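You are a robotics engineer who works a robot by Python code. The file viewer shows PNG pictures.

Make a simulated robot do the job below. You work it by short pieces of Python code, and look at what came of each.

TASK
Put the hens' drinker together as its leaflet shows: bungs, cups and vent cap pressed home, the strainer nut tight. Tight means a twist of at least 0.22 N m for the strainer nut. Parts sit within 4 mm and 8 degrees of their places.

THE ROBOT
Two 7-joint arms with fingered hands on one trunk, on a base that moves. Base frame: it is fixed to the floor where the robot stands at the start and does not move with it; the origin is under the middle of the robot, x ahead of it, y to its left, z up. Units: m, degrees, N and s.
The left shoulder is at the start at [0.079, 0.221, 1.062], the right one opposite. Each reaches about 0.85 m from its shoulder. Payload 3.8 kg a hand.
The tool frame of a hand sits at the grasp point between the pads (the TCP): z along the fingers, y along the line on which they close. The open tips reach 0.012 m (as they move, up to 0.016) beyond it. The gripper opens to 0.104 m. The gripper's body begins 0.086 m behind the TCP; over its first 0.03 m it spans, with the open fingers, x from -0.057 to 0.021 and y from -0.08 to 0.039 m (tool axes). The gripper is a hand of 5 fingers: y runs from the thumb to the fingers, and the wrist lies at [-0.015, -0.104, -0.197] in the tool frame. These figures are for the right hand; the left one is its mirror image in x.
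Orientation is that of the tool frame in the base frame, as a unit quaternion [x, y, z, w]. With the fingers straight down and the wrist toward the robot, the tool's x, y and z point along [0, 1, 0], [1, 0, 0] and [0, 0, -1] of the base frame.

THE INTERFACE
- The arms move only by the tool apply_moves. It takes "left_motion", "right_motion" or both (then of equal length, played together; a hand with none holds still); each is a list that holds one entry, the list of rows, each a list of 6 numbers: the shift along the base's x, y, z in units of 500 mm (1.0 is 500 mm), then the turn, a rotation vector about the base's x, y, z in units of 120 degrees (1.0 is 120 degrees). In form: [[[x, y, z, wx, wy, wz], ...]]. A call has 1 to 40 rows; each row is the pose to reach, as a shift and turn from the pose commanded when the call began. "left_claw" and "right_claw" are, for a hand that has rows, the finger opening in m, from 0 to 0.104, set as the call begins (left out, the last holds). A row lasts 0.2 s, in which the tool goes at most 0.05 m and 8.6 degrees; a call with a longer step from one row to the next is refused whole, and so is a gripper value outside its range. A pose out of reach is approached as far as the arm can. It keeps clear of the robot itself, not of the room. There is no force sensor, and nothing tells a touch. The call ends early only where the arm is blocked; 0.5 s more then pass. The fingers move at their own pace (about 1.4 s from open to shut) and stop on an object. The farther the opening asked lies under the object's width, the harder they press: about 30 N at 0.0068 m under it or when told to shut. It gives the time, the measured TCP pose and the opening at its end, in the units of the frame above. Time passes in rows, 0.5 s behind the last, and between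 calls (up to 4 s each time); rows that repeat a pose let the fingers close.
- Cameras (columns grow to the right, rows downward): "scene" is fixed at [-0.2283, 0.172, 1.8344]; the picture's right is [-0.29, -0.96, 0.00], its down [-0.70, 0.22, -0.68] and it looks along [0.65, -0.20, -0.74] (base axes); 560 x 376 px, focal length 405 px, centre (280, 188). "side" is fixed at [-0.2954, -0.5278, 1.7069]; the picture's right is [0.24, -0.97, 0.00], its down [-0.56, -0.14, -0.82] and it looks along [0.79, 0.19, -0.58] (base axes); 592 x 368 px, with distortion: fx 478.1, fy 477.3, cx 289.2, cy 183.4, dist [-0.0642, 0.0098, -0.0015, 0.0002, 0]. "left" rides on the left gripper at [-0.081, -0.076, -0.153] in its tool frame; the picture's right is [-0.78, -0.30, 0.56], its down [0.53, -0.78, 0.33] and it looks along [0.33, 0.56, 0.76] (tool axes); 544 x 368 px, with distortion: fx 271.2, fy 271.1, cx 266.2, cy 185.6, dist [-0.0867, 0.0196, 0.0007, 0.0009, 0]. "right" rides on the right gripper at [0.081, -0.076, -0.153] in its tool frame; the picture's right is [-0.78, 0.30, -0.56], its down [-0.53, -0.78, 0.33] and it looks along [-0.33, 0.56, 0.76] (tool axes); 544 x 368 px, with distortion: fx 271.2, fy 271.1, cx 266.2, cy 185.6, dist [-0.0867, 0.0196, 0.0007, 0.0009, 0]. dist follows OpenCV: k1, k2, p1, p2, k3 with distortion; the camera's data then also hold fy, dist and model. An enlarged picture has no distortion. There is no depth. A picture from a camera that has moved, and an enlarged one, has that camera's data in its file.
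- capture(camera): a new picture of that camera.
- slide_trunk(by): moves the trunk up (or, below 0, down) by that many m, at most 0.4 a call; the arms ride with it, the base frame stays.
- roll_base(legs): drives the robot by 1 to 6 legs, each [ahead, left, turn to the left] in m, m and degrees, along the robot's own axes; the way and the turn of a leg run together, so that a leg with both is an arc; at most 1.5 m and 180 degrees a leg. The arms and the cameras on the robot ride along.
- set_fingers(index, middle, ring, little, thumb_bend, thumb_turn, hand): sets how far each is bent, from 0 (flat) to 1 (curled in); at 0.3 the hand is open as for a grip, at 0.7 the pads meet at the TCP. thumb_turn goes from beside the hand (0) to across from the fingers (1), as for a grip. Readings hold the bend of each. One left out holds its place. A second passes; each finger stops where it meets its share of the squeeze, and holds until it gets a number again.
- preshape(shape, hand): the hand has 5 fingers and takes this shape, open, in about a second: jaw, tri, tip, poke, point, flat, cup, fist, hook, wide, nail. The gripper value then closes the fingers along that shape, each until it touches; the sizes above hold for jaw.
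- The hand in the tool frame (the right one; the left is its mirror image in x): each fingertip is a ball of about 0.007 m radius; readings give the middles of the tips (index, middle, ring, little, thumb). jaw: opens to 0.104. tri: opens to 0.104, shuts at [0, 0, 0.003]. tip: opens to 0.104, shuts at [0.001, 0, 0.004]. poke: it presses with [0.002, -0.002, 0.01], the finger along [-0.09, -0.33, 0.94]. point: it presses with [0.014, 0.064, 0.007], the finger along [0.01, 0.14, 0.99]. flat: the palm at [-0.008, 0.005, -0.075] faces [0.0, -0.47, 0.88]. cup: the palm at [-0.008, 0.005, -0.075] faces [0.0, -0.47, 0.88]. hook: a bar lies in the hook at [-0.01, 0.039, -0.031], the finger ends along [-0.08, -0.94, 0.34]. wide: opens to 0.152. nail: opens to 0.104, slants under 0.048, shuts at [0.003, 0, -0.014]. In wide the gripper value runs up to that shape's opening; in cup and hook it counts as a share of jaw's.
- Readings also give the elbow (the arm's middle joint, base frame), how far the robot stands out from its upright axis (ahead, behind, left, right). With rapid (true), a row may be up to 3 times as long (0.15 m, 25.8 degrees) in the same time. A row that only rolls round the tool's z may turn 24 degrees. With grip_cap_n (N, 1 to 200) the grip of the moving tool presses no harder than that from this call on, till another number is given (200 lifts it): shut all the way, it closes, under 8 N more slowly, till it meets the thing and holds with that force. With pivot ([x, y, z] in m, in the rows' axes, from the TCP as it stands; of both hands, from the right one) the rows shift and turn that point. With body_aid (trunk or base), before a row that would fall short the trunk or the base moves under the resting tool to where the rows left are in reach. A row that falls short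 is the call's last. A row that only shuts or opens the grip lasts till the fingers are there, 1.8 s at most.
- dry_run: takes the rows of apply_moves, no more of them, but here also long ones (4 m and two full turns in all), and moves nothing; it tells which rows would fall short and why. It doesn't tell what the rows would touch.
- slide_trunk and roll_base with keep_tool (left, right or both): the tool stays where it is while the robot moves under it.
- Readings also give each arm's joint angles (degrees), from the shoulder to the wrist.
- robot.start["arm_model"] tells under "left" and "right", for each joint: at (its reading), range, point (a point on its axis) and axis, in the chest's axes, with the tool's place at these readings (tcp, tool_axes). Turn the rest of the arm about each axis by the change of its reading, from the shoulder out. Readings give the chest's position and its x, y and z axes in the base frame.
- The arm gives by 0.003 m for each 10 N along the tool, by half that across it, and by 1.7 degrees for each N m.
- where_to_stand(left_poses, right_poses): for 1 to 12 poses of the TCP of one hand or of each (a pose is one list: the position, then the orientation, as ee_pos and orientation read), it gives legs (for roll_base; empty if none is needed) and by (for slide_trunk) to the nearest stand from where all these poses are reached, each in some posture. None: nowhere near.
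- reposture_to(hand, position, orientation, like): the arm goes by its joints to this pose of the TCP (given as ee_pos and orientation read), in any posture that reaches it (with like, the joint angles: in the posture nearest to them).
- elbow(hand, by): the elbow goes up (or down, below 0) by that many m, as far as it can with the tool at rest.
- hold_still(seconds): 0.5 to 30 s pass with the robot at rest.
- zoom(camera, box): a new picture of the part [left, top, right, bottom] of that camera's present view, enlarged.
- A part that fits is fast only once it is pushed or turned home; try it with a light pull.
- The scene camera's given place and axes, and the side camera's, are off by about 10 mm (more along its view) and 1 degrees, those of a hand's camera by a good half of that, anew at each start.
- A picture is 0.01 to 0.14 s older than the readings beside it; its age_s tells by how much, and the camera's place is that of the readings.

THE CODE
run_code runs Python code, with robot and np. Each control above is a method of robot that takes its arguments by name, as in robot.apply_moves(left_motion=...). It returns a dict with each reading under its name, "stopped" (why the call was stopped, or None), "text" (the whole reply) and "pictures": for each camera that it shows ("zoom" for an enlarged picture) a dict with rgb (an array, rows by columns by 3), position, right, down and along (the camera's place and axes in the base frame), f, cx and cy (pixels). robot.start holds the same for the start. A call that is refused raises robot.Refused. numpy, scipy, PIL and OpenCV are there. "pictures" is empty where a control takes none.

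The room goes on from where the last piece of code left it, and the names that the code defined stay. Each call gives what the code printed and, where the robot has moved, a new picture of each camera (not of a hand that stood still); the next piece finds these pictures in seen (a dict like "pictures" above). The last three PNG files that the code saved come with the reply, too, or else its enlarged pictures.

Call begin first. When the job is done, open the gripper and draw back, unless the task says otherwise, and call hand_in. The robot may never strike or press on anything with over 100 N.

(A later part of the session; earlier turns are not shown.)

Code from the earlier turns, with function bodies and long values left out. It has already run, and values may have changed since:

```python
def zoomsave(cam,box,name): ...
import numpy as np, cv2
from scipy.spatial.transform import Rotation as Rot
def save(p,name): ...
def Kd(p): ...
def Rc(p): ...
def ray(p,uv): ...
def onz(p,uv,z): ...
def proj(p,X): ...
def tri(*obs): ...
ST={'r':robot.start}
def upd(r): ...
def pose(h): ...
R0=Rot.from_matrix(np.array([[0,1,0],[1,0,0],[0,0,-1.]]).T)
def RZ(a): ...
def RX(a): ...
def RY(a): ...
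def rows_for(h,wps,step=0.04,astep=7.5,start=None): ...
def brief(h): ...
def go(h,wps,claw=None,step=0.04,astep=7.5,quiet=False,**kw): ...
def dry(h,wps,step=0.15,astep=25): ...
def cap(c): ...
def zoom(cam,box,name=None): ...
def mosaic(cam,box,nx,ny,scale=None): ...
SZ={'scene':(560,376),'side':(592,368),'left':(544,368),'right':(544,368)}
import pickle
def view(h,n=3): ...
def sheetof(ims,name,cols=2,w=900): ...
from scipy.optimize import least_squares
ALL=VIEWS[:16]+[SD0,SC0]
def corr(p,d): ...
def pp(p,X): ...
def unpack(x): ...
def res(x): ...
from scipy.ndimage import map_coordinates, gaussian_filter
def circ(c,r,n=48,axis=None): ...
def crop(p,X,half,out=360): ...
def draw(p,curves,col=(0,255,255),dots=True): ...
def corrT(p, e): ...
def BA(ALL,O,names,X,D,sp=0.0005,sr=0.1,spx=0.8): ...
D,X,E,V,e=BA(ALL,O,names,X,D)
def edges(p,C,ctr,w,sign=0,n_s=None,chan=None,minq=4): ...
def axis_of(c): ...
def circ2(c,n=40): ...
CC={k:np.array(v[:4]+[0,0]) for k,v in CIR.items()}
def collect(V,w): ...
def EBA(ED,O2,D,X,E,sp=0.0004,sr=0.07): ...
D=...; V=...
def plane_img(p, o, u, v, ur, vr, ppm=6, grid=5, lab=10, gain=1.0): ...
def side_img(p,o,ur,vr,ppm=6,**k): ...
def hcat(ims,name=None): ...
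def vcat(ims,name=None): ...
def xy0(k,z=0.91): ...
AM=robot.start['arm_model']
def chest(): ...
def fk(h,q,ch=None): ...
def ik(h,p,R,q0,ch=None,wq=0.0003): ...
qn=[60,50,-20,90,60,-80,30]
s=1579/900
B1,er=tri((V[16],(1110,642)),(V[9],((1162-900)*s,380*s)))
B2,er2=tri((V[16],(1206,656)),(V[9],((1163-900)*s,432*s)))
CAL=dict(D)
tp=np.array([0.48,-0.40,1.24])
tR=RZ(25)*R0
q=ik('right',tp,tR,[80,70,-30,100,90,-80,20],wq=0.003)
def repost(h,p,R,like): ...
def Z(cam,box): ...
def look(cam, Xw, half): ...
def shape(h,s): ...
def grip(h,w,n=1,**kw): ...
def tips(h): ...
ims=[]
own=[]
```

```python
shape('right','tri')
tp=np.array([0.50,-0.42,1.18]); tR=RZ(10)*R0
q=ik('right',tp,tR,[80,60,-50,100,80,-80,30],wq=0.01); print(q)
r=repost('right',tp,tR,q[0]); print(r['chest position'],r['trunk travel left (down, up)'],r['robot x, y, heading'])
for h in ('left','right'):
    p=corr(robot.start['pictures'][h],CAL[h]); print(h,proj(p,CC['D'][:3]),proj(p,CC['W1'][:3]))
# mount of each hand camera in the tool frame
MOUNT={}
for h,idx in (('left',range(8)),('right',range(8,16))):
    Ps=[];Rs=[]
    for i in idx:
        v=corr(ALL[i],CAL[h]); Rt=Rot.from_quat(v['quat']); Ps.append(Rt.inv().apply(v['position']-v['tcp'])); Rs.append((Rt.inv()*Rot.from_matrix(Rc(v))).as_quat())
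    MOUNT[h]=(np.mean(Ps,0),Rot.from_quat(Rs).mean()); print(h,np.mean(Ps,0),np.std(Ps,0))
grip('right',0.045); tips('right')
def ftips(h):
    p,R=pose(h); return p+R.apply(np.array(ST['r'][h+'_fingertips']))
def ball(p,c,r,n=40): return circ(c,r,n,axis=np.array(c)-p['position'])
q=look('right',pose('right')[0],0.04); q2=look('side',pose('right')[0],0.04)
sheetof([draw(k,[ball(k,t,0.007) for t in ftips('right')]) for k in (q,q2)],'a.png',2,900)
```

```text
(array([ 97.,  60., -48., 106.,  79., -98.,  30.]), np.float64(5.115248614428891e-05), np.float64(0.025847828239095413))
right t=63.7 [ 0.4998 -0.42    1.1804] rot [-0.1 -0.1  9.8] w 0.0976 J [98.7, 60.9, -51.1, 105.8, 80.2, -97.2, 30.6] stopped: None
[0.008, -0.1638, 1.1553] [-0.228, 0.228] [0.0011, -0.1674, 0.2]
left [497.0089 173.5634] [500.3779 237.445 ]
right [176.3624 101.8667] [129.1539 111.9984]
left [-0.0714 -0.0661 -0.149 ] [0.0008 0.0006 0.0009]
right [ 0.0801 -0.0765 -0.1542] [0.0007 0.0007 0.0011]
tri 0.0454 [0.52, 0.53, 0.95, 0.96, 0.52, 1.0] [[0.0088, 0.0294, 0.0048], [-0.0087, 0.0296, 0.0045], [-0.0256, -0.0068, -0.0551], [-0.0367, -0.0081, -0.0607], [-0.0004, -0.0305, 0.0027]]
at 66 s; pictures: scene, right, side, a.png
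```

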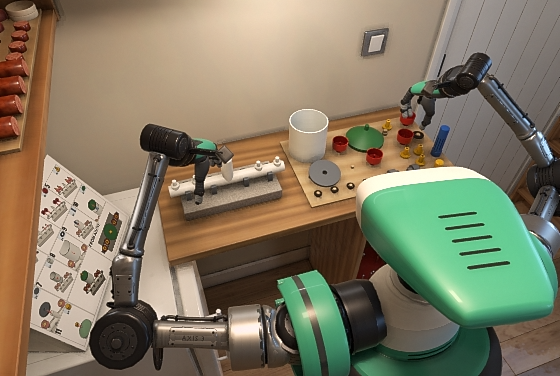

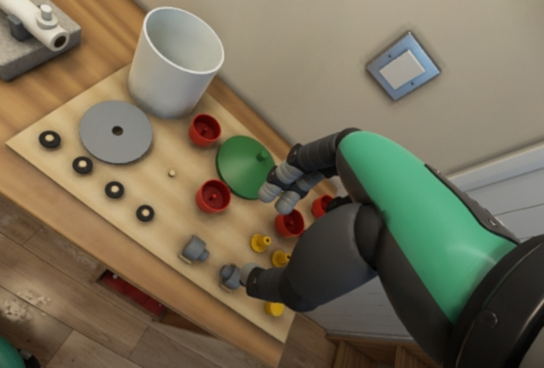

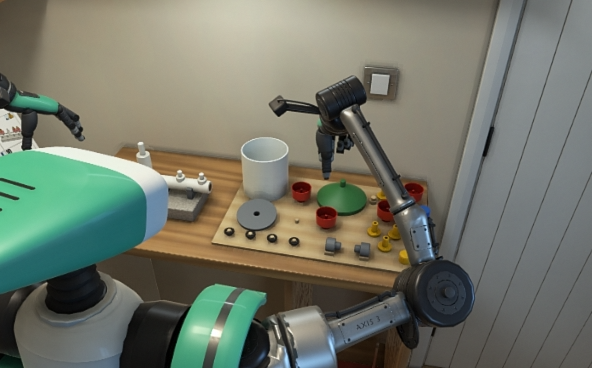

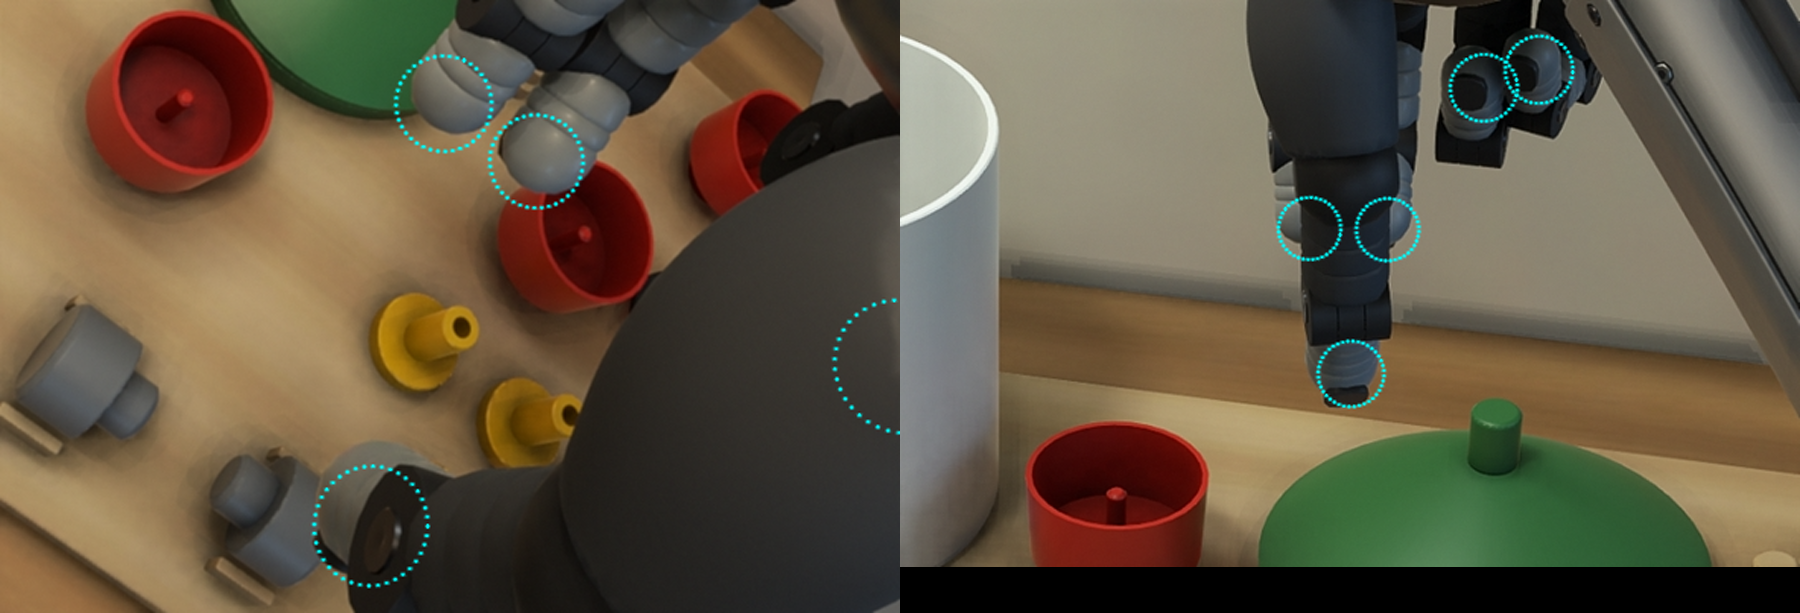

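```python
lib4=r'''
def rel(h,dp,dr=(0,0,0),n=None,claw=None,hold=0,quiet=False,**kw):
    # relative move: dp in m, dr rotation vector in degrees (base axes)
    dp=np.array(dp,float);dr=np.array(dr,float)
    n=n or max(1,int(np.ceil(max(np.linalg.norm(dp)/0.02,np.linalg.norm(dr)/6))))
    rows=[[float(x) for x in np.r_[dp*i/n/0.5,dr*i/n/120]] for i in range(1,n+1)]; rows+= [rows[-1]]*hold
    a={h+'_motion':[rows]}
    if claw is not None: a[h+'_claw']=float(claw)
    r=upd(robot.apply_moves(**a,**kw))
    if not quiet or r['stopped']: brief(h)
    return r
def settle(s=0.6): return upd(robot.hold_still(seconds=s))
def frame(ax):
    ax=np.array(ax,float);ax=ax/np.linalg.norm(ax); u=np.cross([0,1.,0] if abs(ax[1])<.7 else [0,0,1.],ax);u/=np.linalg.norm(u); return u,np.cross(ax,u),ax
def inside(prof,r,h):
    # point in the polygon prof [(r,h)...] (mm)
    P=np.array(prof,float);res=np.zeros(r.shape,bool)
    for (r0,h0),(r1,h1) in zip(P,np.roll(P,-1,0)):
        if h0!=h1: res^=((h0>h)!=(h1>h))&(r<r0+(h-h0)*(r1-r0)/(h1-h0))
    return res
def hidden(M,c,ax,P,cam):
    d=cam-P;d/=np.linalg.norm(d,axis=1)[:,None]; L=np.r_[np.arange(1.5,30,1.),np.arange(30,180,1.5)]/1000
    Q=P[:,None]+d[:,None]*L[None,:,None]-c; h=Q@ax; r=np.linalg.norm(Q-h[...,None]*ax,axis=-1)
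    return inside(M['prof'],r*1000+0.15,h*1000).any(1)
def samples(M,c,ax,cam,n=48):
    # edge points and tangents of a turned part; lengths in M are mm
    u,v,ax=frame(ax);P=[];T=[];I=[]
    for j,e in enumerate(M['edges']):
        if e[0]=='c':
            a=np.linspace(0,2*np.pi,n,endpoint=False)
            P.append(c+ax*e[2]/1000+e[1]/1000*(np.outer(np.cos(a),u)+np.outer(np.sin(a),v)));T.append(np.outer(-np.sin(a),u)+np.outer(np.cos(a),v));I+= [j]*n
        else:
            _,r0,h0,r1,h1=e; w=cam-c; wh=w@ax; wp=w-wh*ax; dd=np.linalg.norm(wp); e1=wp/dd;e2=np.cross(ax,e1); m=max(5,int(abs(h1-h0)/2.0)); m=min(m,16)
            k=(r1-r0)/(h1-h0); cs=np.clip(((r0+k*(wh*1000-h0))/1000)/dd,-1,1); sn=np.sqrt(1-cs*cs)
            for sg in (1,-1):
                dr=cs*e1+sg*sn*e2; t=np.linspace(0,1,m)
                P.append(c+np.outer(h0+(h1-h0)*t,ax)/1000+np.outer(r0+(r1-r0)*t,dr)/1000);T.append(np.tile(ax+k*dr,(m,1)));I+=[j]*m
    return np.vstack(P),np.vstack(T),np.array(I)
def capsules(h):
    r=ST['r'];p,R=pose(h);t=np.array(r[h+'_fingertips']);out=[];sx=1 if h=='right' else -1
    for i in range(4):
        if t[i,2]>-0.03:
            a=t[i]+[0,0,-0.002];b=np.array([t[i,0],t[i,1]*0.8+0.016,-0.022]);c=np.array([t[i,0],0.032+t[i,1]*0.3,-0.05]);out+=[(a,b,0.0082),(b,c,0.0095),(c,np.array([t[i,0],0.03,-0.09]),0.011)]
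        else: out+=[(t[i],np.array([t[i,0],0.02,-0.045]),0.012)]
    a=t[4]+[0,0,-0.002];b=np.array([0,t[4,1]*0.85-0.016,-0.018]);c=np.array([0,-0.036+t[4,1]*0.3,-0.048]);out+=[(a,b,0.009),(b,c,0.0105),(c,np.array([0,-0.035,-0.085]),0.018)]
    return [(p+R.apply(a),p+R.apply(b),rr) for a,b,rr in out]
def occl(P,cam,caps):
    hid=np.zeros(len(P),bool);d=cam-P;L=np.linalg.norm(d,axis=1);d=d/L[:,None]
    for a,b,r in caps:
        for t in np.linspace(0,1,7):
            w=a+(b-a)*t-P;s=(w*d).sum(1); hid|=(np.linalg.norm(w-s[:,None]*d,axis=1)<r)&(s>-0.004)&(s<L)
    return hid
def search(p,P,T,wmm,minq=2.5):
    uv=pp(p,P);t=pp(p,P+T*1e-4)-uv;t/=np.linalg.norm(t,axis=1)[:,None]+1e-12;N=np.c_[t[:,1],-t[:,0]]
    ppm=p['f']/np.mean((P-p['position'])@p['along'])/1000; w=max(wmm*ppm,2.)
    ss=np.arange(-w-1,w+1.01,0.25);Q=uv[:,None]+N[:,None]*ss[None,:,None]
    H,W=p['rgb'].shape[:2];ok=(Q[...,0].min(1)>2)&(Q[...,0].max(1)<W-3)&(Q[...,1].min(1)>2)&(Q[...,1].max(1)<H-3)
    if 'sm' not in p: p['sm']=cv2.GaussianBlur(p['rgb'].astype(np.float32),(0,0),1.0)
    I=0
    for o in (-1.5,0,1.5):
        Qo=Q+t[:,None]*o; I=I+np.stack([map_coordinates(p['sm'][...,j],[Qo[...,1],Qo[...,0]],order=1) for j in range(3)],-1)/3
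    I=np.sqrt(np.maximum(I,0)+8)*20
    g=np.linalg.norm(I[:,4:]-I[:,:-4],axis=-1)/1.7;s2=ss[2:-2]
    j=(g*np.exp(-0.5*(s2/w)**2)).argmax(1);gm=g[np.arange(len(j)),j];ok&=(j>0)&(j<len(s2)-1)&(gm>minq)
    off=np.zeros(len(j))
    for i in range(len(j)):
        lo,hi=max(0,j[i]-6),min(len(s2),j[i]+7);ww=np.clip(g[i,lo:hi]-0.6*gm[i],0,None);off[i]=(ww*s2[lo:hi]).sum()/max(ww.sum(),1e-9)
    return ok,uv+N*off[:,None],N,ppm
def fit(views,M,c0,a0,ws=(2.0,1.2,0.7,0.5),sp=(3,3,3),sa=5,occ=(),caps=None,show=None,half=None,name='',minq=2.5):
    # occ: other parts [(M,c,ax)] that may hide edges
    c0=np.array(c0,float);u0,v0,a0=frame(a0);x=np.zeros(5)
    def un(x): a=a0+np.radians(x[3])*u0+np.radians(x[4])*v0; return c0+x[:3]/1000,a/np.linalg.norm(a)
    for w in ws:
        c,a=un(x);data=[]
        for p in views:
            P,T,I=samples(M,c,a,p['position']);vis=~hidden(M,c,a,P,p['position'])
            for m_,c_,a_ in occ: vis&=~hidden(m_,np.array(c_),np.array(a_),P,p['position'])
            cp=caps if caps is not None else p.get('caps',[])
            if len(cp): vis&=~occl(P,p['position'],cp)
            ok,Q,N,ppm=search(p,P,T,w,minq);ok&=vis;data.append((p,ok,Q,N,ppm,vis))
        def res(x):
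            c,a=un(x)
            return np.concatenate([((pp(p,samples(M,c,a,p['position'])[0][ok])-Q[ok])*N[ok]).sum(1)/ppm/max(0.15,w*0.25) for p,ok,Q,N,ppm,vis in data]+[x[:3]/np.array(sp)*2,x[3:]/sa*2])
        nn=sum(d[1].sum() for d in data)
        def loss(z):
            rho=np.array([np.log1p(z),1/(1+z),-1/(1+z)**2]);rho[0,nn:]=z[nn:];rho[1,nn:]=1;rho[2,nn:]=0;return rho
        s=least_squares(res,x,loss=loss,diff_step=None,max_nfev=25);x=s.x
    c,a=un(x);r=res(x)[:nn]*max(0.15,w*0.25)
    cov=np.linalg.inv(s.jac.T@s.jac)*4
    print(name,'c',np.round(c,5).tolist(),'ax',np.round(a,3).tolist(),'n',[int(d[1].sum()) for d in data],'med %.2f'%(np.median(abs(r)) if nn else -1),'sd',np.round(np.sqrt(np.diag(cov)),2))
    if show is not None:
        for p,ok,Q,N,ppm,vis in data:
            P=samples(M,c,a,p['position'])[0];q=crop(p,P.mean(0),half or M['half'],440)
            if M.get('gain'): q['rgb']=(255*(q['rgb']/255.)**(1/M['gain'])).astype(np.uint8)
            q=draw(q,[P[ok]],(0,255,255));q=draw(q,[P[vis&~ok]],(255,0,255)) if (vis&~ok).any() else q;show.append(q)
    return c,a
def lk(cam,Xw,half=0.03):
    q=look(cam,Xw,half);q['caps']=capsules('left')+capsules('right');return q
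MB=dict(prof=[(0,-11),(15.5,-11),(17,-9.5),(17,11),(9.5,11),(9.5,23.5),(8,25),(0,25)],edges=[('s',17,-9,17,10),('s',9.5,12,9.5,23),('c',17,11),('c',9.5,11),('c',8.2,24.9),('c',16.6,-10.2)],half=0.032,gain=1.4)
MP=dict(prof=[(0,-60),(17,-60),(17,0),(10,0),(10,-14),(0,-14)],edges=[('c',10,0),('c',16.8,-0.2),('s',17,-25,17,-2)],half=0.03)
MN=dict(prof=[(0,-25),(12,-25),(12,-15),(6,-15),(6,-1),(5,0),(0,0)],edges=[('s',6,-14,6,-2),('c',6,-15),('c',5.8,-0.7),('c',11.8,-15.2),('s',12,-20,12,-16)],half=0.022)
MS=dict(prof=[(0,-95),(17,-95),(17,-33),(7.5,-33),(7.5,-1),(6.5,0),(0,0)],edges=[('s',7.5,-31,7.5,-2),('c',7.5,-33),('c',7.3,-0.7),('c',16.8,-33.2),('s',17,-70,17,-35)],half=0.05)
'''
open('lib4.py','w').write(lib4); exec(lib4)
yawB=0.95; ayB=RZ(yawB).apply([0,1,0])
sh=[]
cB2,aB2=fit([V[i] for i in (1,8,9,10,16)],MB,[0.551,-0.5163,0.9267],ayB,show=sh,name='B2')
cB1,aB1=fit([V[i] for i in (1,8,9,10,16)],MB,[0.5495,-0.4343,0.9267],-ayB,show=sh,name='B1')
sheetof(sh,'a.png',5,360); sh=[]
UP=np.array([0,0,1.]); NP={}
for k,vs in [('N1',(4,13,14)),('N2',(4,13,14)),('N3',(0,2,3,4,5,6,11,13,14)),('N4',(0,2,3,4,5,6,11,13,14,16)),('S',(3,4,13,14))]:
    s_=[];NP[k]=fit([V[i] for i in vs],MS if k=='S' else MN,X[k]+[0,0,0.002],UP,sa=0.3,show=s_,name=k)[0]; sh+=s_[:3]
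sheetof(sh,'b.png',5,360)
```

```text
B2 c [0.55087, -0.51631, 0.92508] ax [-0.021, 1.0, 0.002] n [155, 138, 103, 158, 109] med 0.31 sd [0.06 0.07 0.13 0.2  0.29]
B1 c [0.54933, -0.43402, 0.92568] ax [0.019, -1.0, 0.004] n [99, 140, 149, 89, 146] med 0.27 sd [0.06 0.05 0.11 0.21 0.24]
N1 c [0.63141, 0.23334, 1.01077] ax [0.0, 0.004, 1.0] n [133, 121, 122] med 0.35 sd [0.11 0.17 0.17 0.27 0.27]
N2 c [0.63365, 0.17382, 1.0105] ax [0.003, 0.002, 1.0] n [133, 130, 130] med 0.28 sd [0.09 0.12 0.15 0.25 0.25]
N3 c [0.64018, -0.01759, 1.01043] ax [0.007, -0.001, 1.0] n [132, 137, 133, 132, 134, 133, 133, 130, 133] med 0.19 sd [0.05 0.05 0.07 0.17 0.19]
N4 c [0.64217, -0.07753, 1.01048] ax [0.003, -0.001, 1.0] n [131, 131, 129, 129, 129, 131, 132, 133, 130, 138] med 0.20 sd [0.05 0.04 0.06 0.16 0.17]
S c [0.63655, 0.07794, 1.08428] ax [-0.005, -0.004, 1.0] n [171, 170, 176, 173] med 0.22 sd [0.07 0.07 0.08 0.11 0.11]
at 66 s; pictures: a.png, b.png
```

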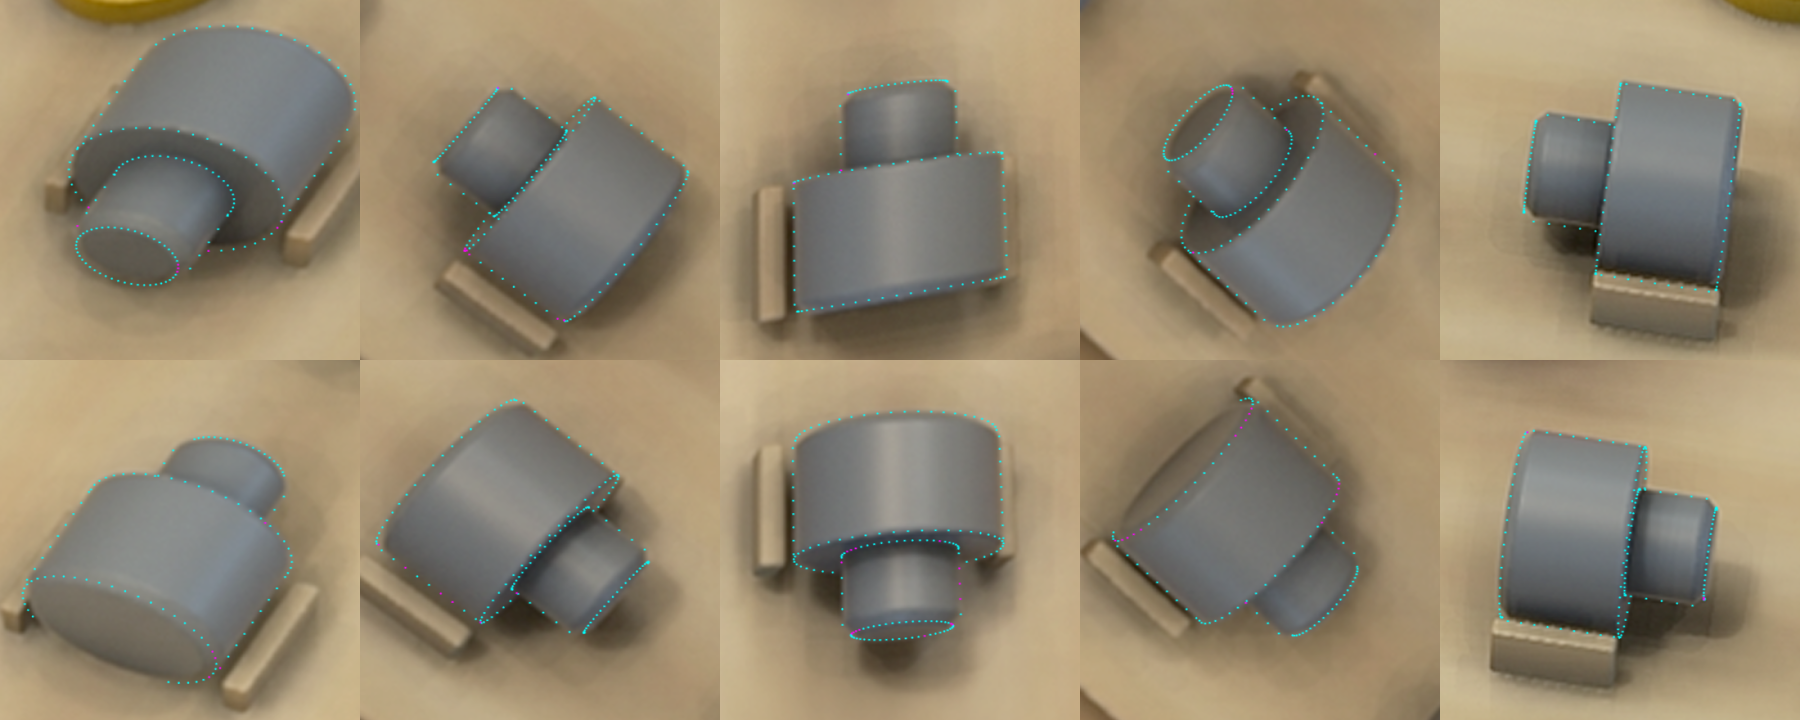

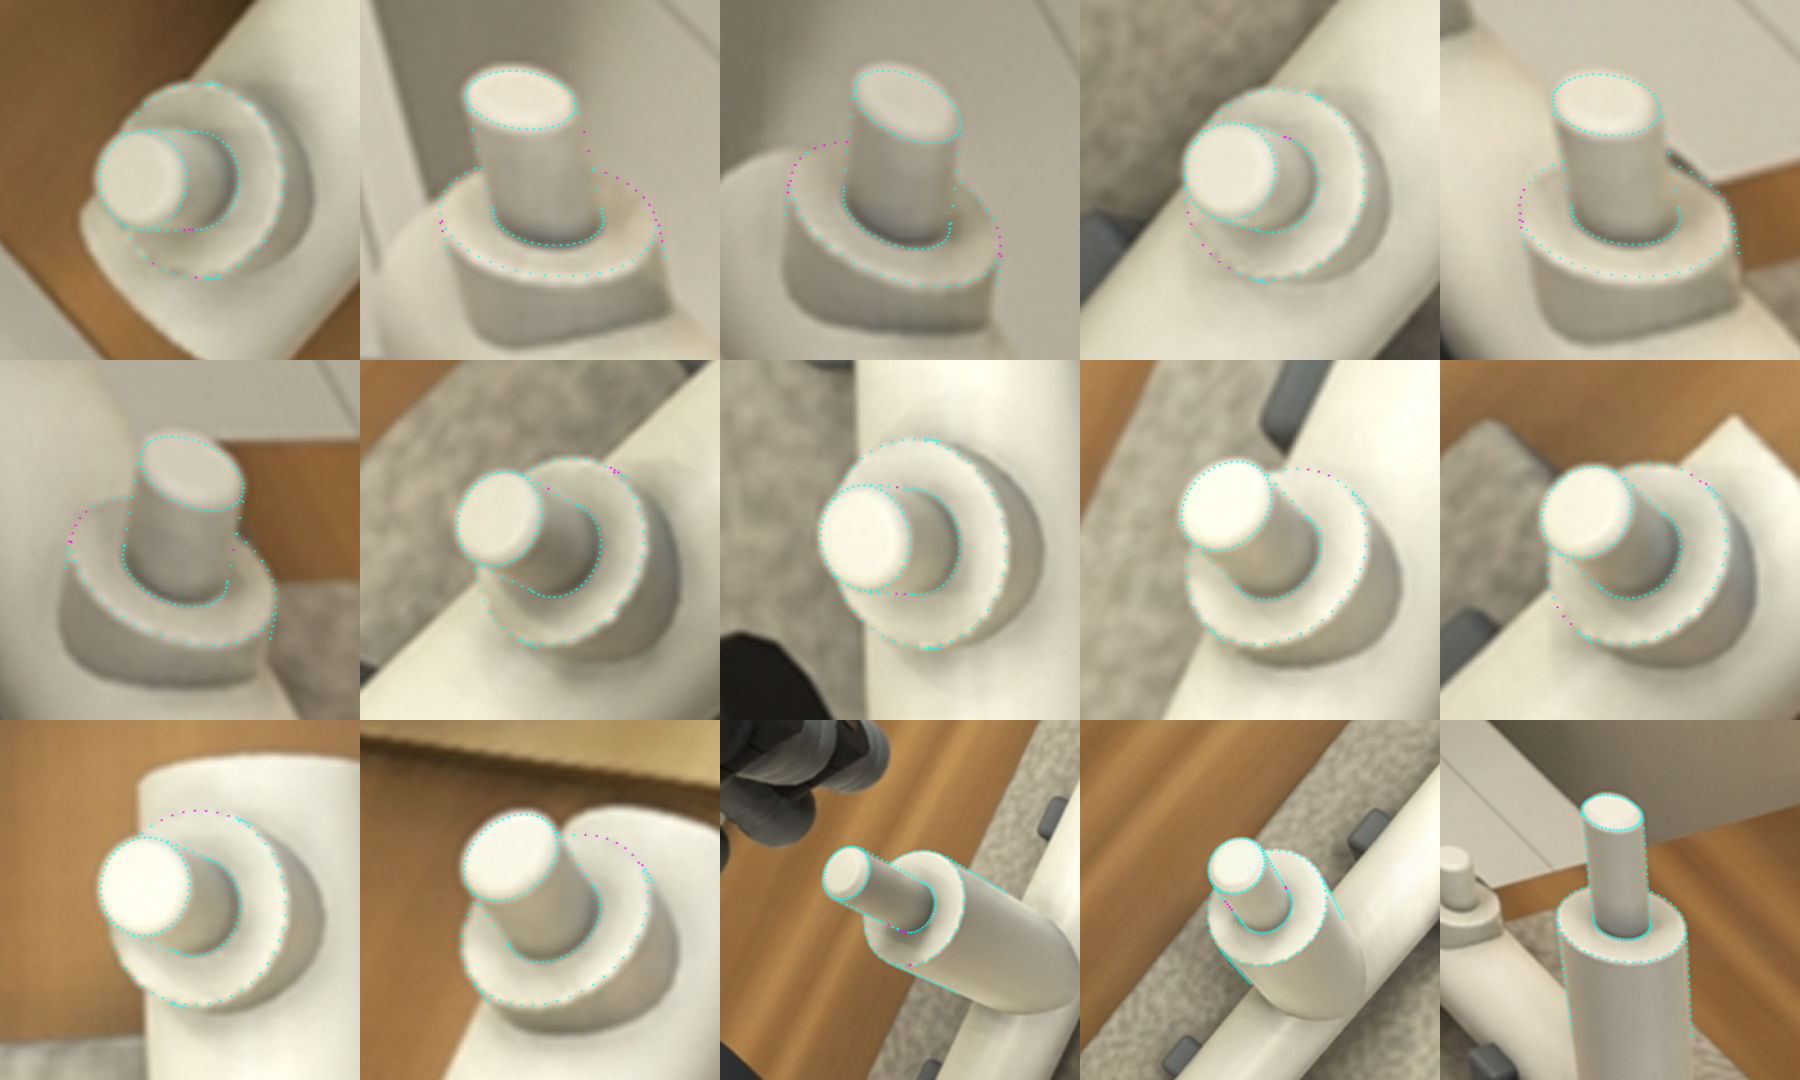

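```python
MC=np.array([0.63673,0.07805]); yawM=1.97; aM=RZ(yawM).apply([0,1,0])
def man(s,z): return np.array([*(MC+aM[:2]*s),z])
sh=[]
cPR,aPR=fit([V[i] for i in (6,9,11,13,14,16)],MP,man(-0.175,0.9715),-aM,ws=(3,2,1,0.6),sa=0.3,show=sh,name='pipeR'); print((cPR[:2]-MC)@aM[:2])
sheetof(sh,'a.png',6,300)
Rg=RZ(1.0)*R0
r=go('right',[([0.551,-0.5163,1.05],Rg),([0.551,-0.5163,0.975],Rg,0.025)],claw=0.052); tips('right')
sh=[]
q=lk('right',cB2,0.04); c,a=fit([q],MB,cB2,aB2,sp=(2,2,0.3),show=sh); 
q2=lk('side',cB2+[0,0,0.02],0.05)
sheetof([q,q2],'b.png',2,800)
```

```text
pipeR c [0.64288, -0.09776, 0.97125] ax [0.039, -0.999, -0.016] n [113, 113, 115, 117, 115, 116] med 0.14 sd [0.06 0.05 0.09 0.14 0.14]
-0.17591268428040302
right t=68.0 [ 0.5486 -0.5155  0.9757] rot [ 0.  -0.2  1.3] w 0.0506 J [72.5, 75.5, -57.3, 105.8, 68.8, -66.3, 29.3] stopped: None
tri 0.0506 [0.5, 0.51, 0.95, 0.96, 0.52, 1.0] [[0.0084, 0.0336, 0.0037], [-0.0082, 0.0331, 0.0037], [-0.0245, -0.0078, -0.0545], [-0.036, -0.008, -0.0619], [-0.0001, -0.0342, 0.002]]
 c [0.55097, -0.51681, 0.92486] ax [-0.009, 1.0, -0.021] n [150] med 0.12 sd [0.13 0.11 0.27 0.31 0.34]
at 68 s; pictures: scene, right, side, a.png, b.png
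```

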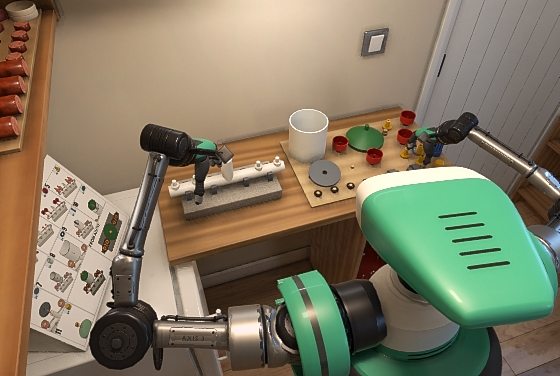

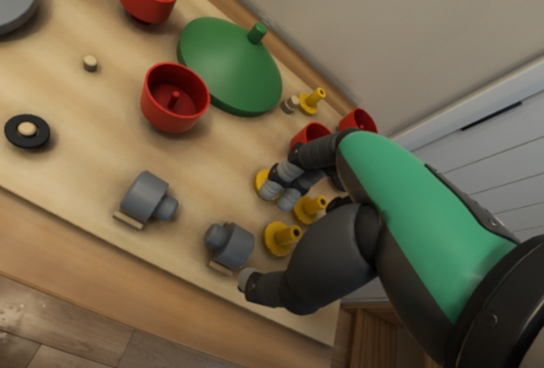

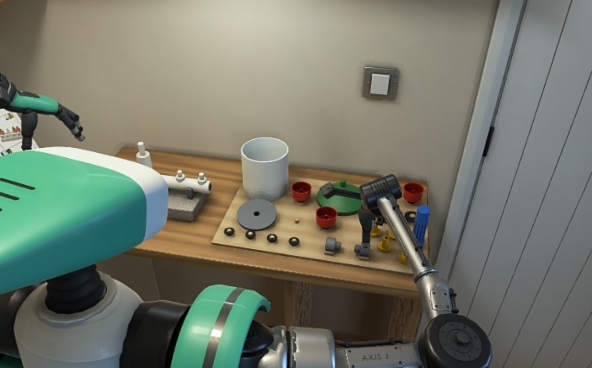

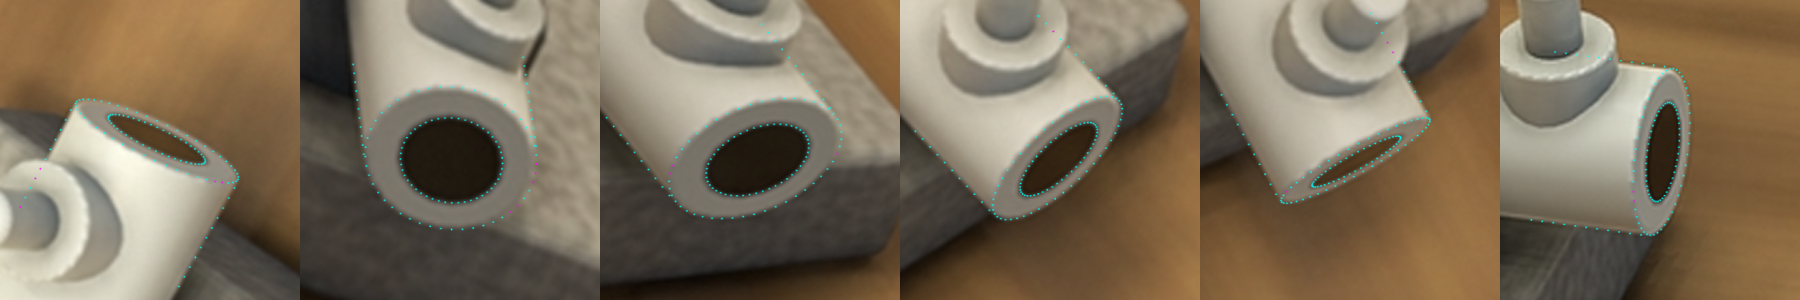

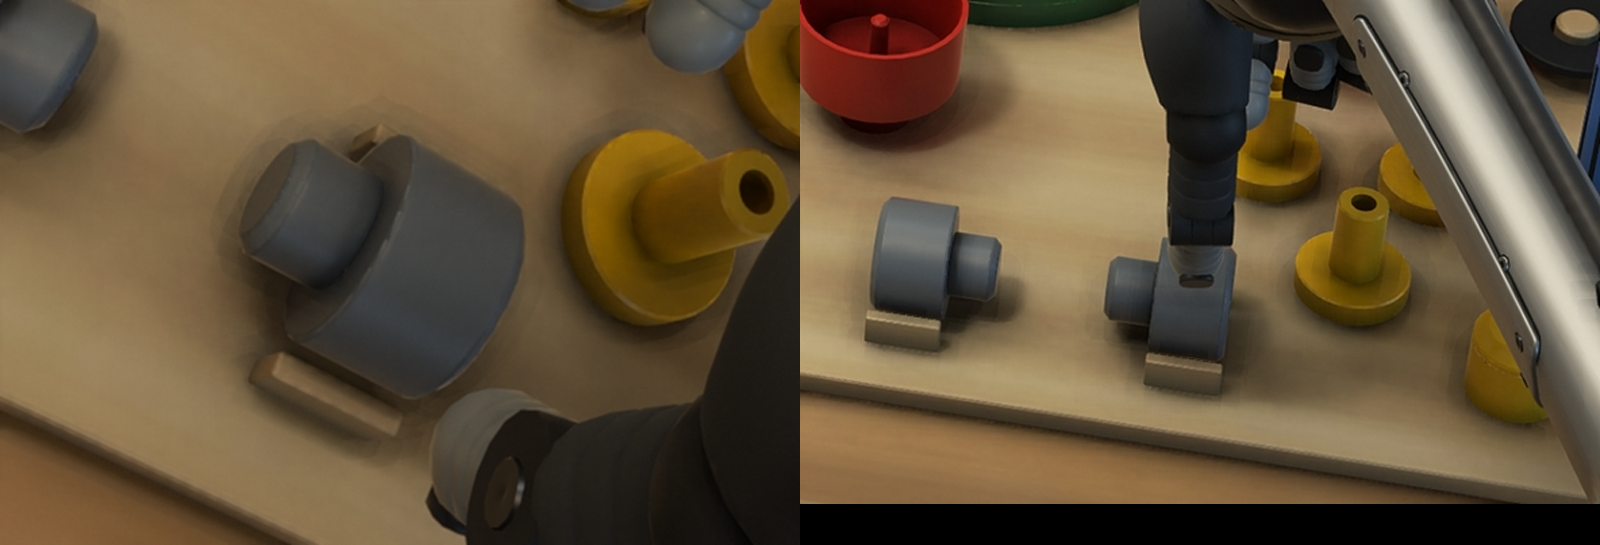

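```python
def tcpc(q):
    h=q['cam']; Rt=Rot.from_matrix(Rc(q))*MOUNT[h][1].inv(); return q['position']-Rt.apply(MOUNT[h][0]),Rt
pc,Rt=tcpc(q); print(pc,pose('right')[0],(Rt*R0.inv()).as_rotvec(degrees=True))
r=settle(0.5); print(pose('right')[0], tcpc(lk('right',cB2))[0])
d=np.array([c[0],c[1],0.930])-pc; print(d)
rel('right',[d[0],d[1],-0.02]); rel('right',[0,0,d[2]+0.02],n=4)
q=lk('right',cB2,0.04); print(tcpc(q)[0]); q2=lk('side',cB2+[0,0,0.01],0.05)
sheetof([q,q2],'b.png',2,800)
```

```text
[ 0.5487 -0.5148  0.9764] [ 0.5486 -0.5155  0.9757] [-0.0713  0.0014  1.2681]
[ 0.5486 -0.5155  0.9759] [ 0.5487 -0.5149  0.9766]
[ 0.0023 -0.002  -0.0464]
right t=69.2 [ 0.5531 -0.5154  0.9563] rot [0.  0.  1.3] w 0.0506 J [70.4, 75.3, -58.3, 105.2, 67.3, -63.7, 29.7] stopped: None
right t=70.4 [ 0.5522 -0.5168  0.9295] rot [0.  0.  1.1] w 0.0506 J [67.7, 75.1, -59.4, 104.8, 65.2, -60.2, 30.7] stopped: None
[ 0.5536 -0.5165  0.9304]
at 70 s; pictures: scene, right, side, b.png
```

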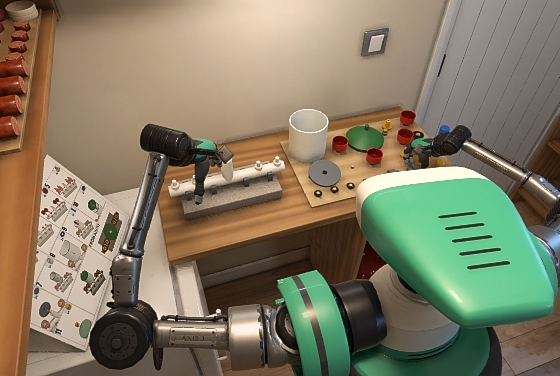

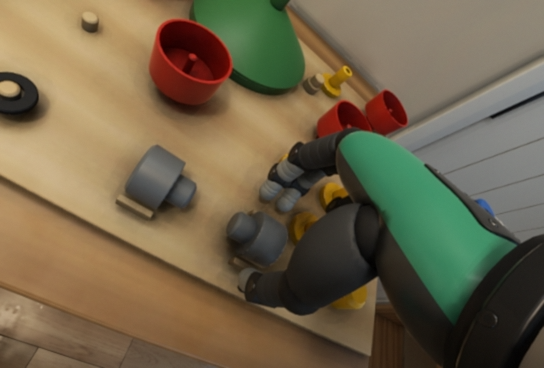

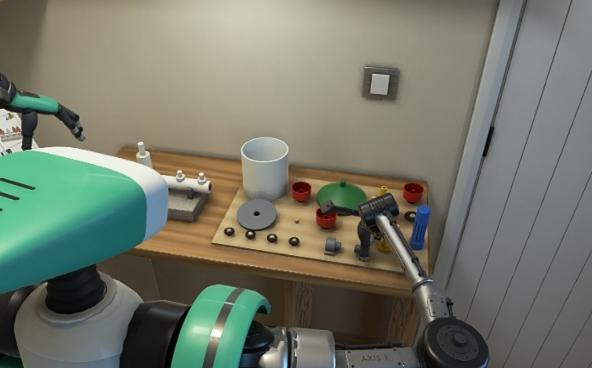

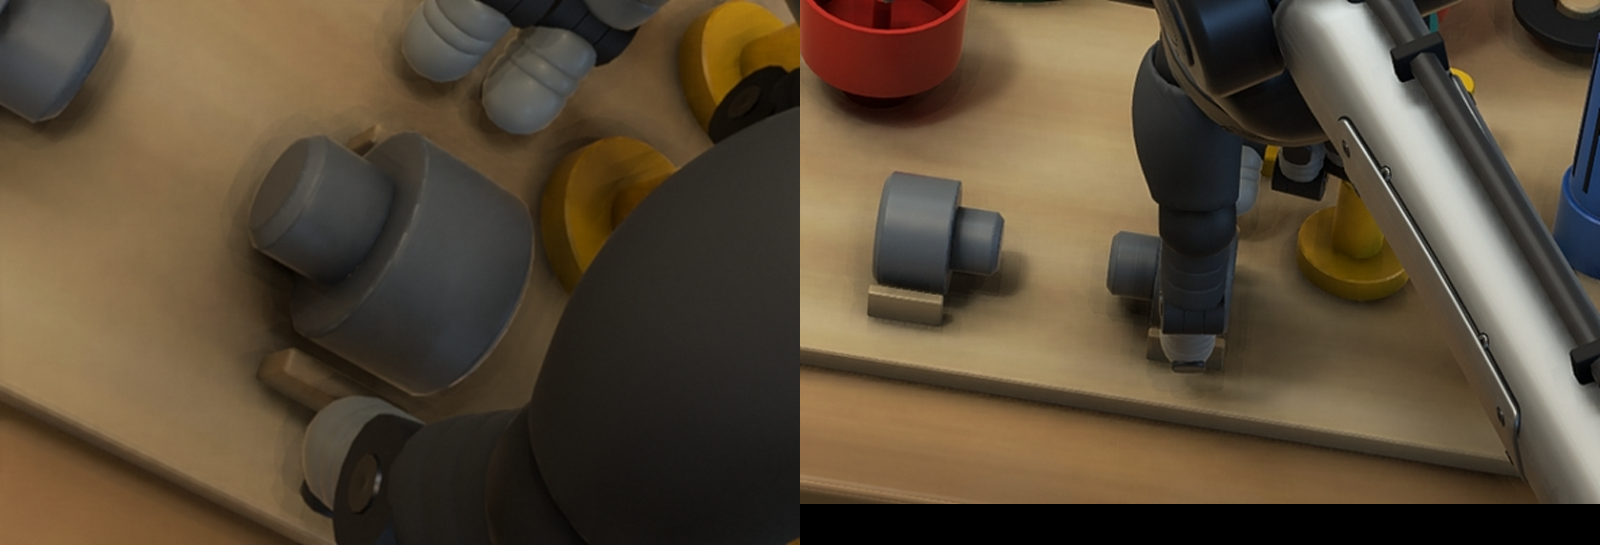

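```python
def intool(q,c,a=None):
    pc,Rt=tcpc(q); o=Rt.inv().apply(np.array(c)-pc)
    return o if a is None else (o,Rt.inv().apply(a))
c,a=fit([q],MB,cB2,aB2,sp=(2,2,0.3)); print(intool(q,c,a))
o=intool(q,c); dw=pose('right')[1].apply(o); print(dw)
rel('right',[dw[0],dw[1],0],n=2)
q=lk('right',cB2,0.04);c,a=fit([q],MB,cB2,aB2,sp=(2,2,0.3)); print(intool(q,c,a))
grip('right',0.0,n=1,grip_cap_n=15); tips('right'); brief('right')
q=lk('right',cB2,0.04);sh=[];c,a=fit([q],MB,cB2,aB2,sp=(2,2,1),show=sh); print(intool(q,c,a))
q2=lk('side',cB2+[0,0,0.01],0.05)
sheetof([q,q2,sh[0]],'b.png',3,600)
```

```text
c [0.55234, -0.518, 0.92498] ax [-0.008, 1.0, -0.025] n [141] med 0.11 sd [0.14 0.13 0.25 0.33 0.4 ]
(array([-0.0015, -0.0013,  0.0055]), array([0.9996, 0.0133, 0.0252]))
[-0.0013 -0.0015 -0.0055]
right t=71.1 [ 0.5515 -0.5188  0.9305] rot [ 0.1 -0.1  1.3] w 0.0506 J [67.6, 75.5, -59.4, 105.0, 65.4, -60.0, 30.6] stopped: None
 c [0.55094, -0.51749, 0.92483] ax [-0.011, 1.0, -0.029] n [139] med 0.14 sd [0.15 0.13 0.27 0.34 0.4 ]
(array([0.0007, 0.0001, 0.0049]), array([0.9995, 0.0104, 0.0284]))
tri 0.029 [0.6, 0.6, 0.96, 0.97, 0.58, 1.0] [[0.0087, 0.0208, 0.0036], [-0.0085, 0.0215, 0.0031], [-0.0246, -0.007, -0.0573], [-0.0364, -0.0083, -0.0646], [-0.0005, -0.0219, 0.003]]
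right t=72.6 [ 0.5519 -0.5184  0.9304] rot [ 0.1 -0.1  1.3] w 0.029 J [67.6, 75.5, -59.4, 105.0, 65.4, -60.0, 30.6] stopped: None
 c [0.55296, -0.51721, 0.92489] ax [-0.078, 0.996, -0.044] n [121] med 0.14 sd [0.28 0.2  0.52 0.43 0.43]
(array([0.0006, 0.0017, 0.0047]), array([ 0.9975, -0.0557,  0.0429]))
at 73 s; pictures: scene, right, side, b.png
```

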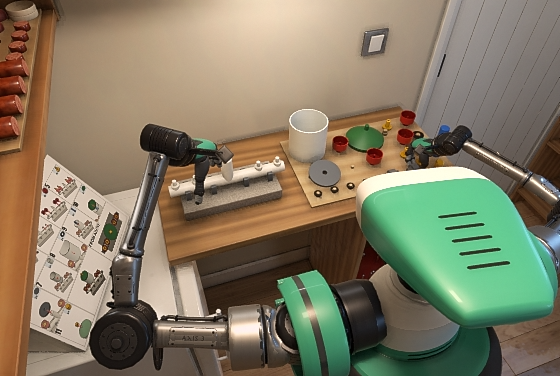

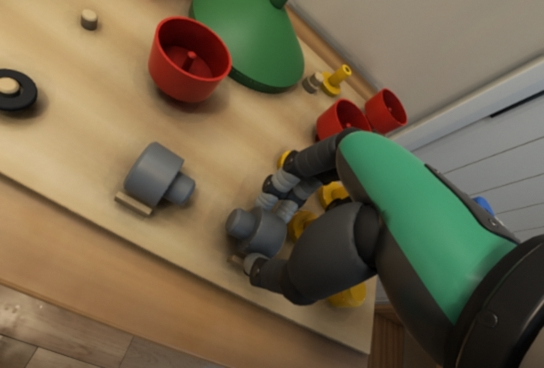

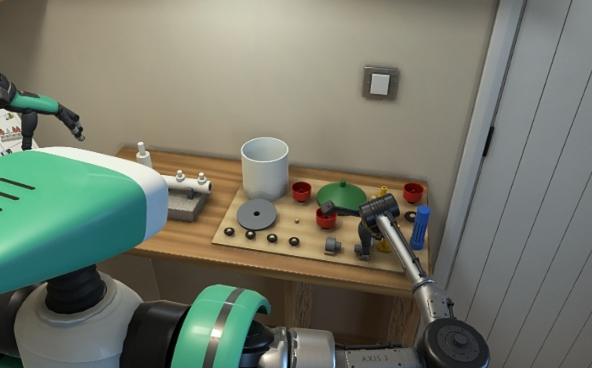

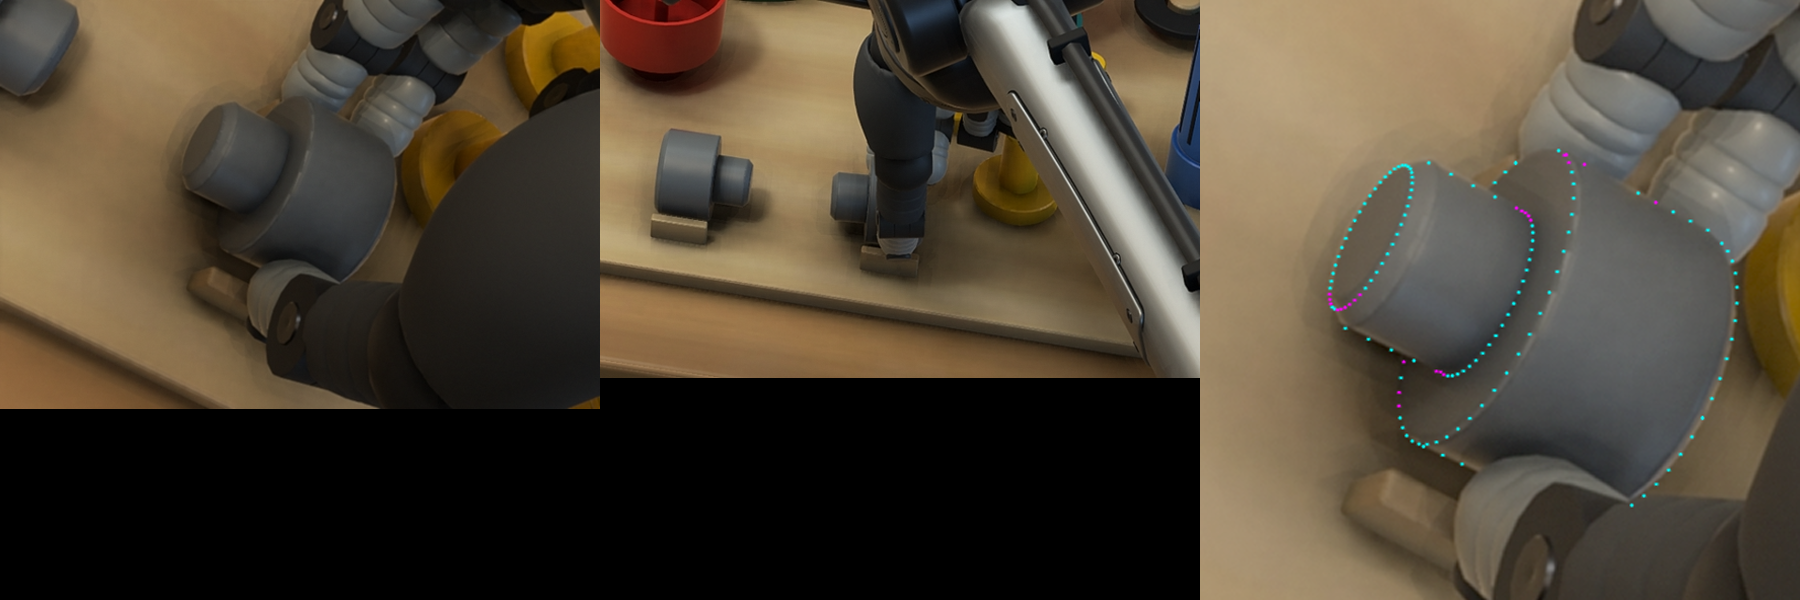

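```python
rel('right',[0,0,0.03],n=5); rel('right',[0,0,0.03],n=2,grip_cap_n=30); tips('right')
def obs_pose(h,tgt,camp,roll,uv=None):
    uv=uv or ((345,140) if h=='left' else (190,140))
    d=np.array(tgt)-camp; d=d/np.linalg.norm(d)
    dc=np.array([(uv[0]-266)/271,(uv[1]-186)/271,1]);dc/=np.linalg.norm(dc)
    Rcam=Rot.align_vectors([d,[0,0,-1.]],[dc,[0,1.,0]],weights=[1e4,1])[0]; Rcam=Rot.from_rotvec(d*np.radians(roll))*Rcam
    Rt=Rcam*MOUNT[h][1].inv(); return camp-Rt.apply(MOUNT[h][0]),Rt
def handpts(h,p,R,shp='fist'):
    sx=1 if h=='right' else -1
    P=[[sx*x,y,z] for x in (-0.058,0.028) for y in (-0.052,0.041) for z in (-0.129,-0.012)]+[[sx*0.081,-0.076,-0.153],[sx*0.1,-0.09,-0.17],[-sx*0.015,-0.104,-0.197]]
    return p+R.apply(np.array(P))
def margin(h,q):
    rg=np.array(AM[h]['range']); return np.min(np.minimum(q-rg[:,0],rg[:,1]-q))
def search_obs(h,tgt,dirs,dist,rolls,top=6,uv=None):
    out=[];q0=ST['r'][h+'_joint angles']
    for az,el in dirs:
        camp=np.array(tgt)+dist*np.array([-np.cos(np.radians(el))*np.cos(np.radians(az)),np.cos(np.radians(el))*np.sin(np.radians(az)),np.sin(np.radians(el))])
        for ro in rolls:
            p,R=obs_pose(h,tgt,camp,ro,uv); q,ep,er=ik(h,p,R,q0)
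            if ep<0.002 and er<1:
                hp=handpts(h,p,R); el_=fk(h,q)[2][3]
                out.append((margin(h,q),az,el,ro,p,R,q,hp[:,2].min(),np.linalg.norm(hp-tgt,axis=1).min(),el_))
    out.sort(key=lambda o:-o[0])
    for i,o in enumerate(out[:top]): print(i,'m%.0f az%d el%d roll%d'%o[:4],o[4],o[6],'zmin %.3f near %.3f'%o[7:9],'elbow',o[9].round(2),'turn %.0f'%np.degrees((o[5]*pose(h)[1].inv()).magnitude()))
    return out
oo=search_obs('left',cPR,[(10,15),(25,15),(10,25),(25,25)],0.33,range(-90,91,30),top=12)
```

```text
right t=74.1 [ 0.5508 -0.518   0.9582] rot [ 0.1 -0.1  1.3] w 0.0276 J [69.9, 75.5, -57.3, 105.3, 67.5, -64.0, 29.4] stopped: None
right t=75.0 [ 0.5517 -0.518   0.9888] rot [0.  0.  1.3] w 0.025 J [72.5, 74.8, -55.1, 104.9, 69.4, -68.3, 28.2] stopped: None
tri 0.025 [0.6, 0.62, 1.0, 1.0, 0.59, 1.0] [[0.0087, 0.02, 0.0043], [-0.0091, 0.019, 0.0029], [-0.0247, -0.0046, -0.0644], [-0.0376, -0.0058, -0.0705], [-0.0003, -0.0222, 0.0025]]
0 m16 az25 el25 roll60 [0.5378 0.0365 1.0469] [ 72.  79. -59. 128.  55. -37.  11.] zmin 1.023 near 0.162 elbow [0.13 0.34 1.13] turn 38
1 m16 az25 el25 roll90 [0.547  0.0184 1.0814] [ 79.  72. -60. 128.  57. -45. -17.] zmin 1.059 near 0.162 elbow [0.16 0.33 1.13] turn 61
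2 m13 az25 el25 roll30 [0.5193 0.0361 1.0114] [ 65.  84. -60. 131.  46. -30.  47.] zmin 0.993 near 0.162 elbow [0.1  0.35 1.13] turn 31
3 m12 az25 el15 roll30 [0.5153 0.038  0.9815] [ 49.  87. -57. 132.  -3. -20.  88.] zmin 0.954 near 0.162 elbow [0.09 0.35 1.13] turn 41
4 m11 az25 el15 roll0 [0.497  0.017  0.9526] [  0.  76. -14. 133.  -3. -21. 105.] zmin 0.903 near 0.162 elbow [0.07 0.34 1.07] turn 54
5 m11 az25 el15 roll60 [0.5279 0.0411 1.0194] [ 60.  86. -60. 133.  19. -22.  40.] zmin 0.987 near 0.162 elbow [0.09 0.35 1.13] turn 47
6 m9 az25 el15 roll-30 [ 0.478  -0.0161  0.9406] [ 70.  83. -94. 135. 150.  33. -13.] zmin 0.885 near 0.162 elbow [0.11 0.34 1.12] turn 76
7 m9 az25 el15 roll90 [0.5316 0.0256 1.0561] [ 67.  81. -59. 135.  31. -30.   2.] zmin 1.025 near 0.162 elbow [0.12 0.34 1.13] turn 66
8 m9 az25 el25 roll0 [0.4966 0.0172 0.9843] [ 54.  86. -58. 135.  29. -29.  90.] zmin 0.945 near 0.162 elbow [0.09 0.35 1.13] turn 47
9 m8 az10 el25 roll90 [ 0.5203 -0.0104  1.0814] [ 91.  63. -73. 136.  37. -68.  11.] zmin 1.059 near 0.162 elbow [0.21 0.31 1.14] turn 54
10 m6 az10 el15 roll-90 [ 0.4594 -0.1312  0.9743] [ 17.  34. -51. 138. 149.  69.  -0.] zmin 0.892 near 0.162 elbow [0.11 0.2  0.9 ] turn 139
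11 m6 az25 el15 roll-60 [ 0.4633 -0.0525  0.9485] [ 68.  77. -95. 138. 152.  42.  12.] zmin 0.887 near 0.162 elbow [0.13 0.34 1.1 ] turn 102
at 75 s; pictures: scene, right, side
```

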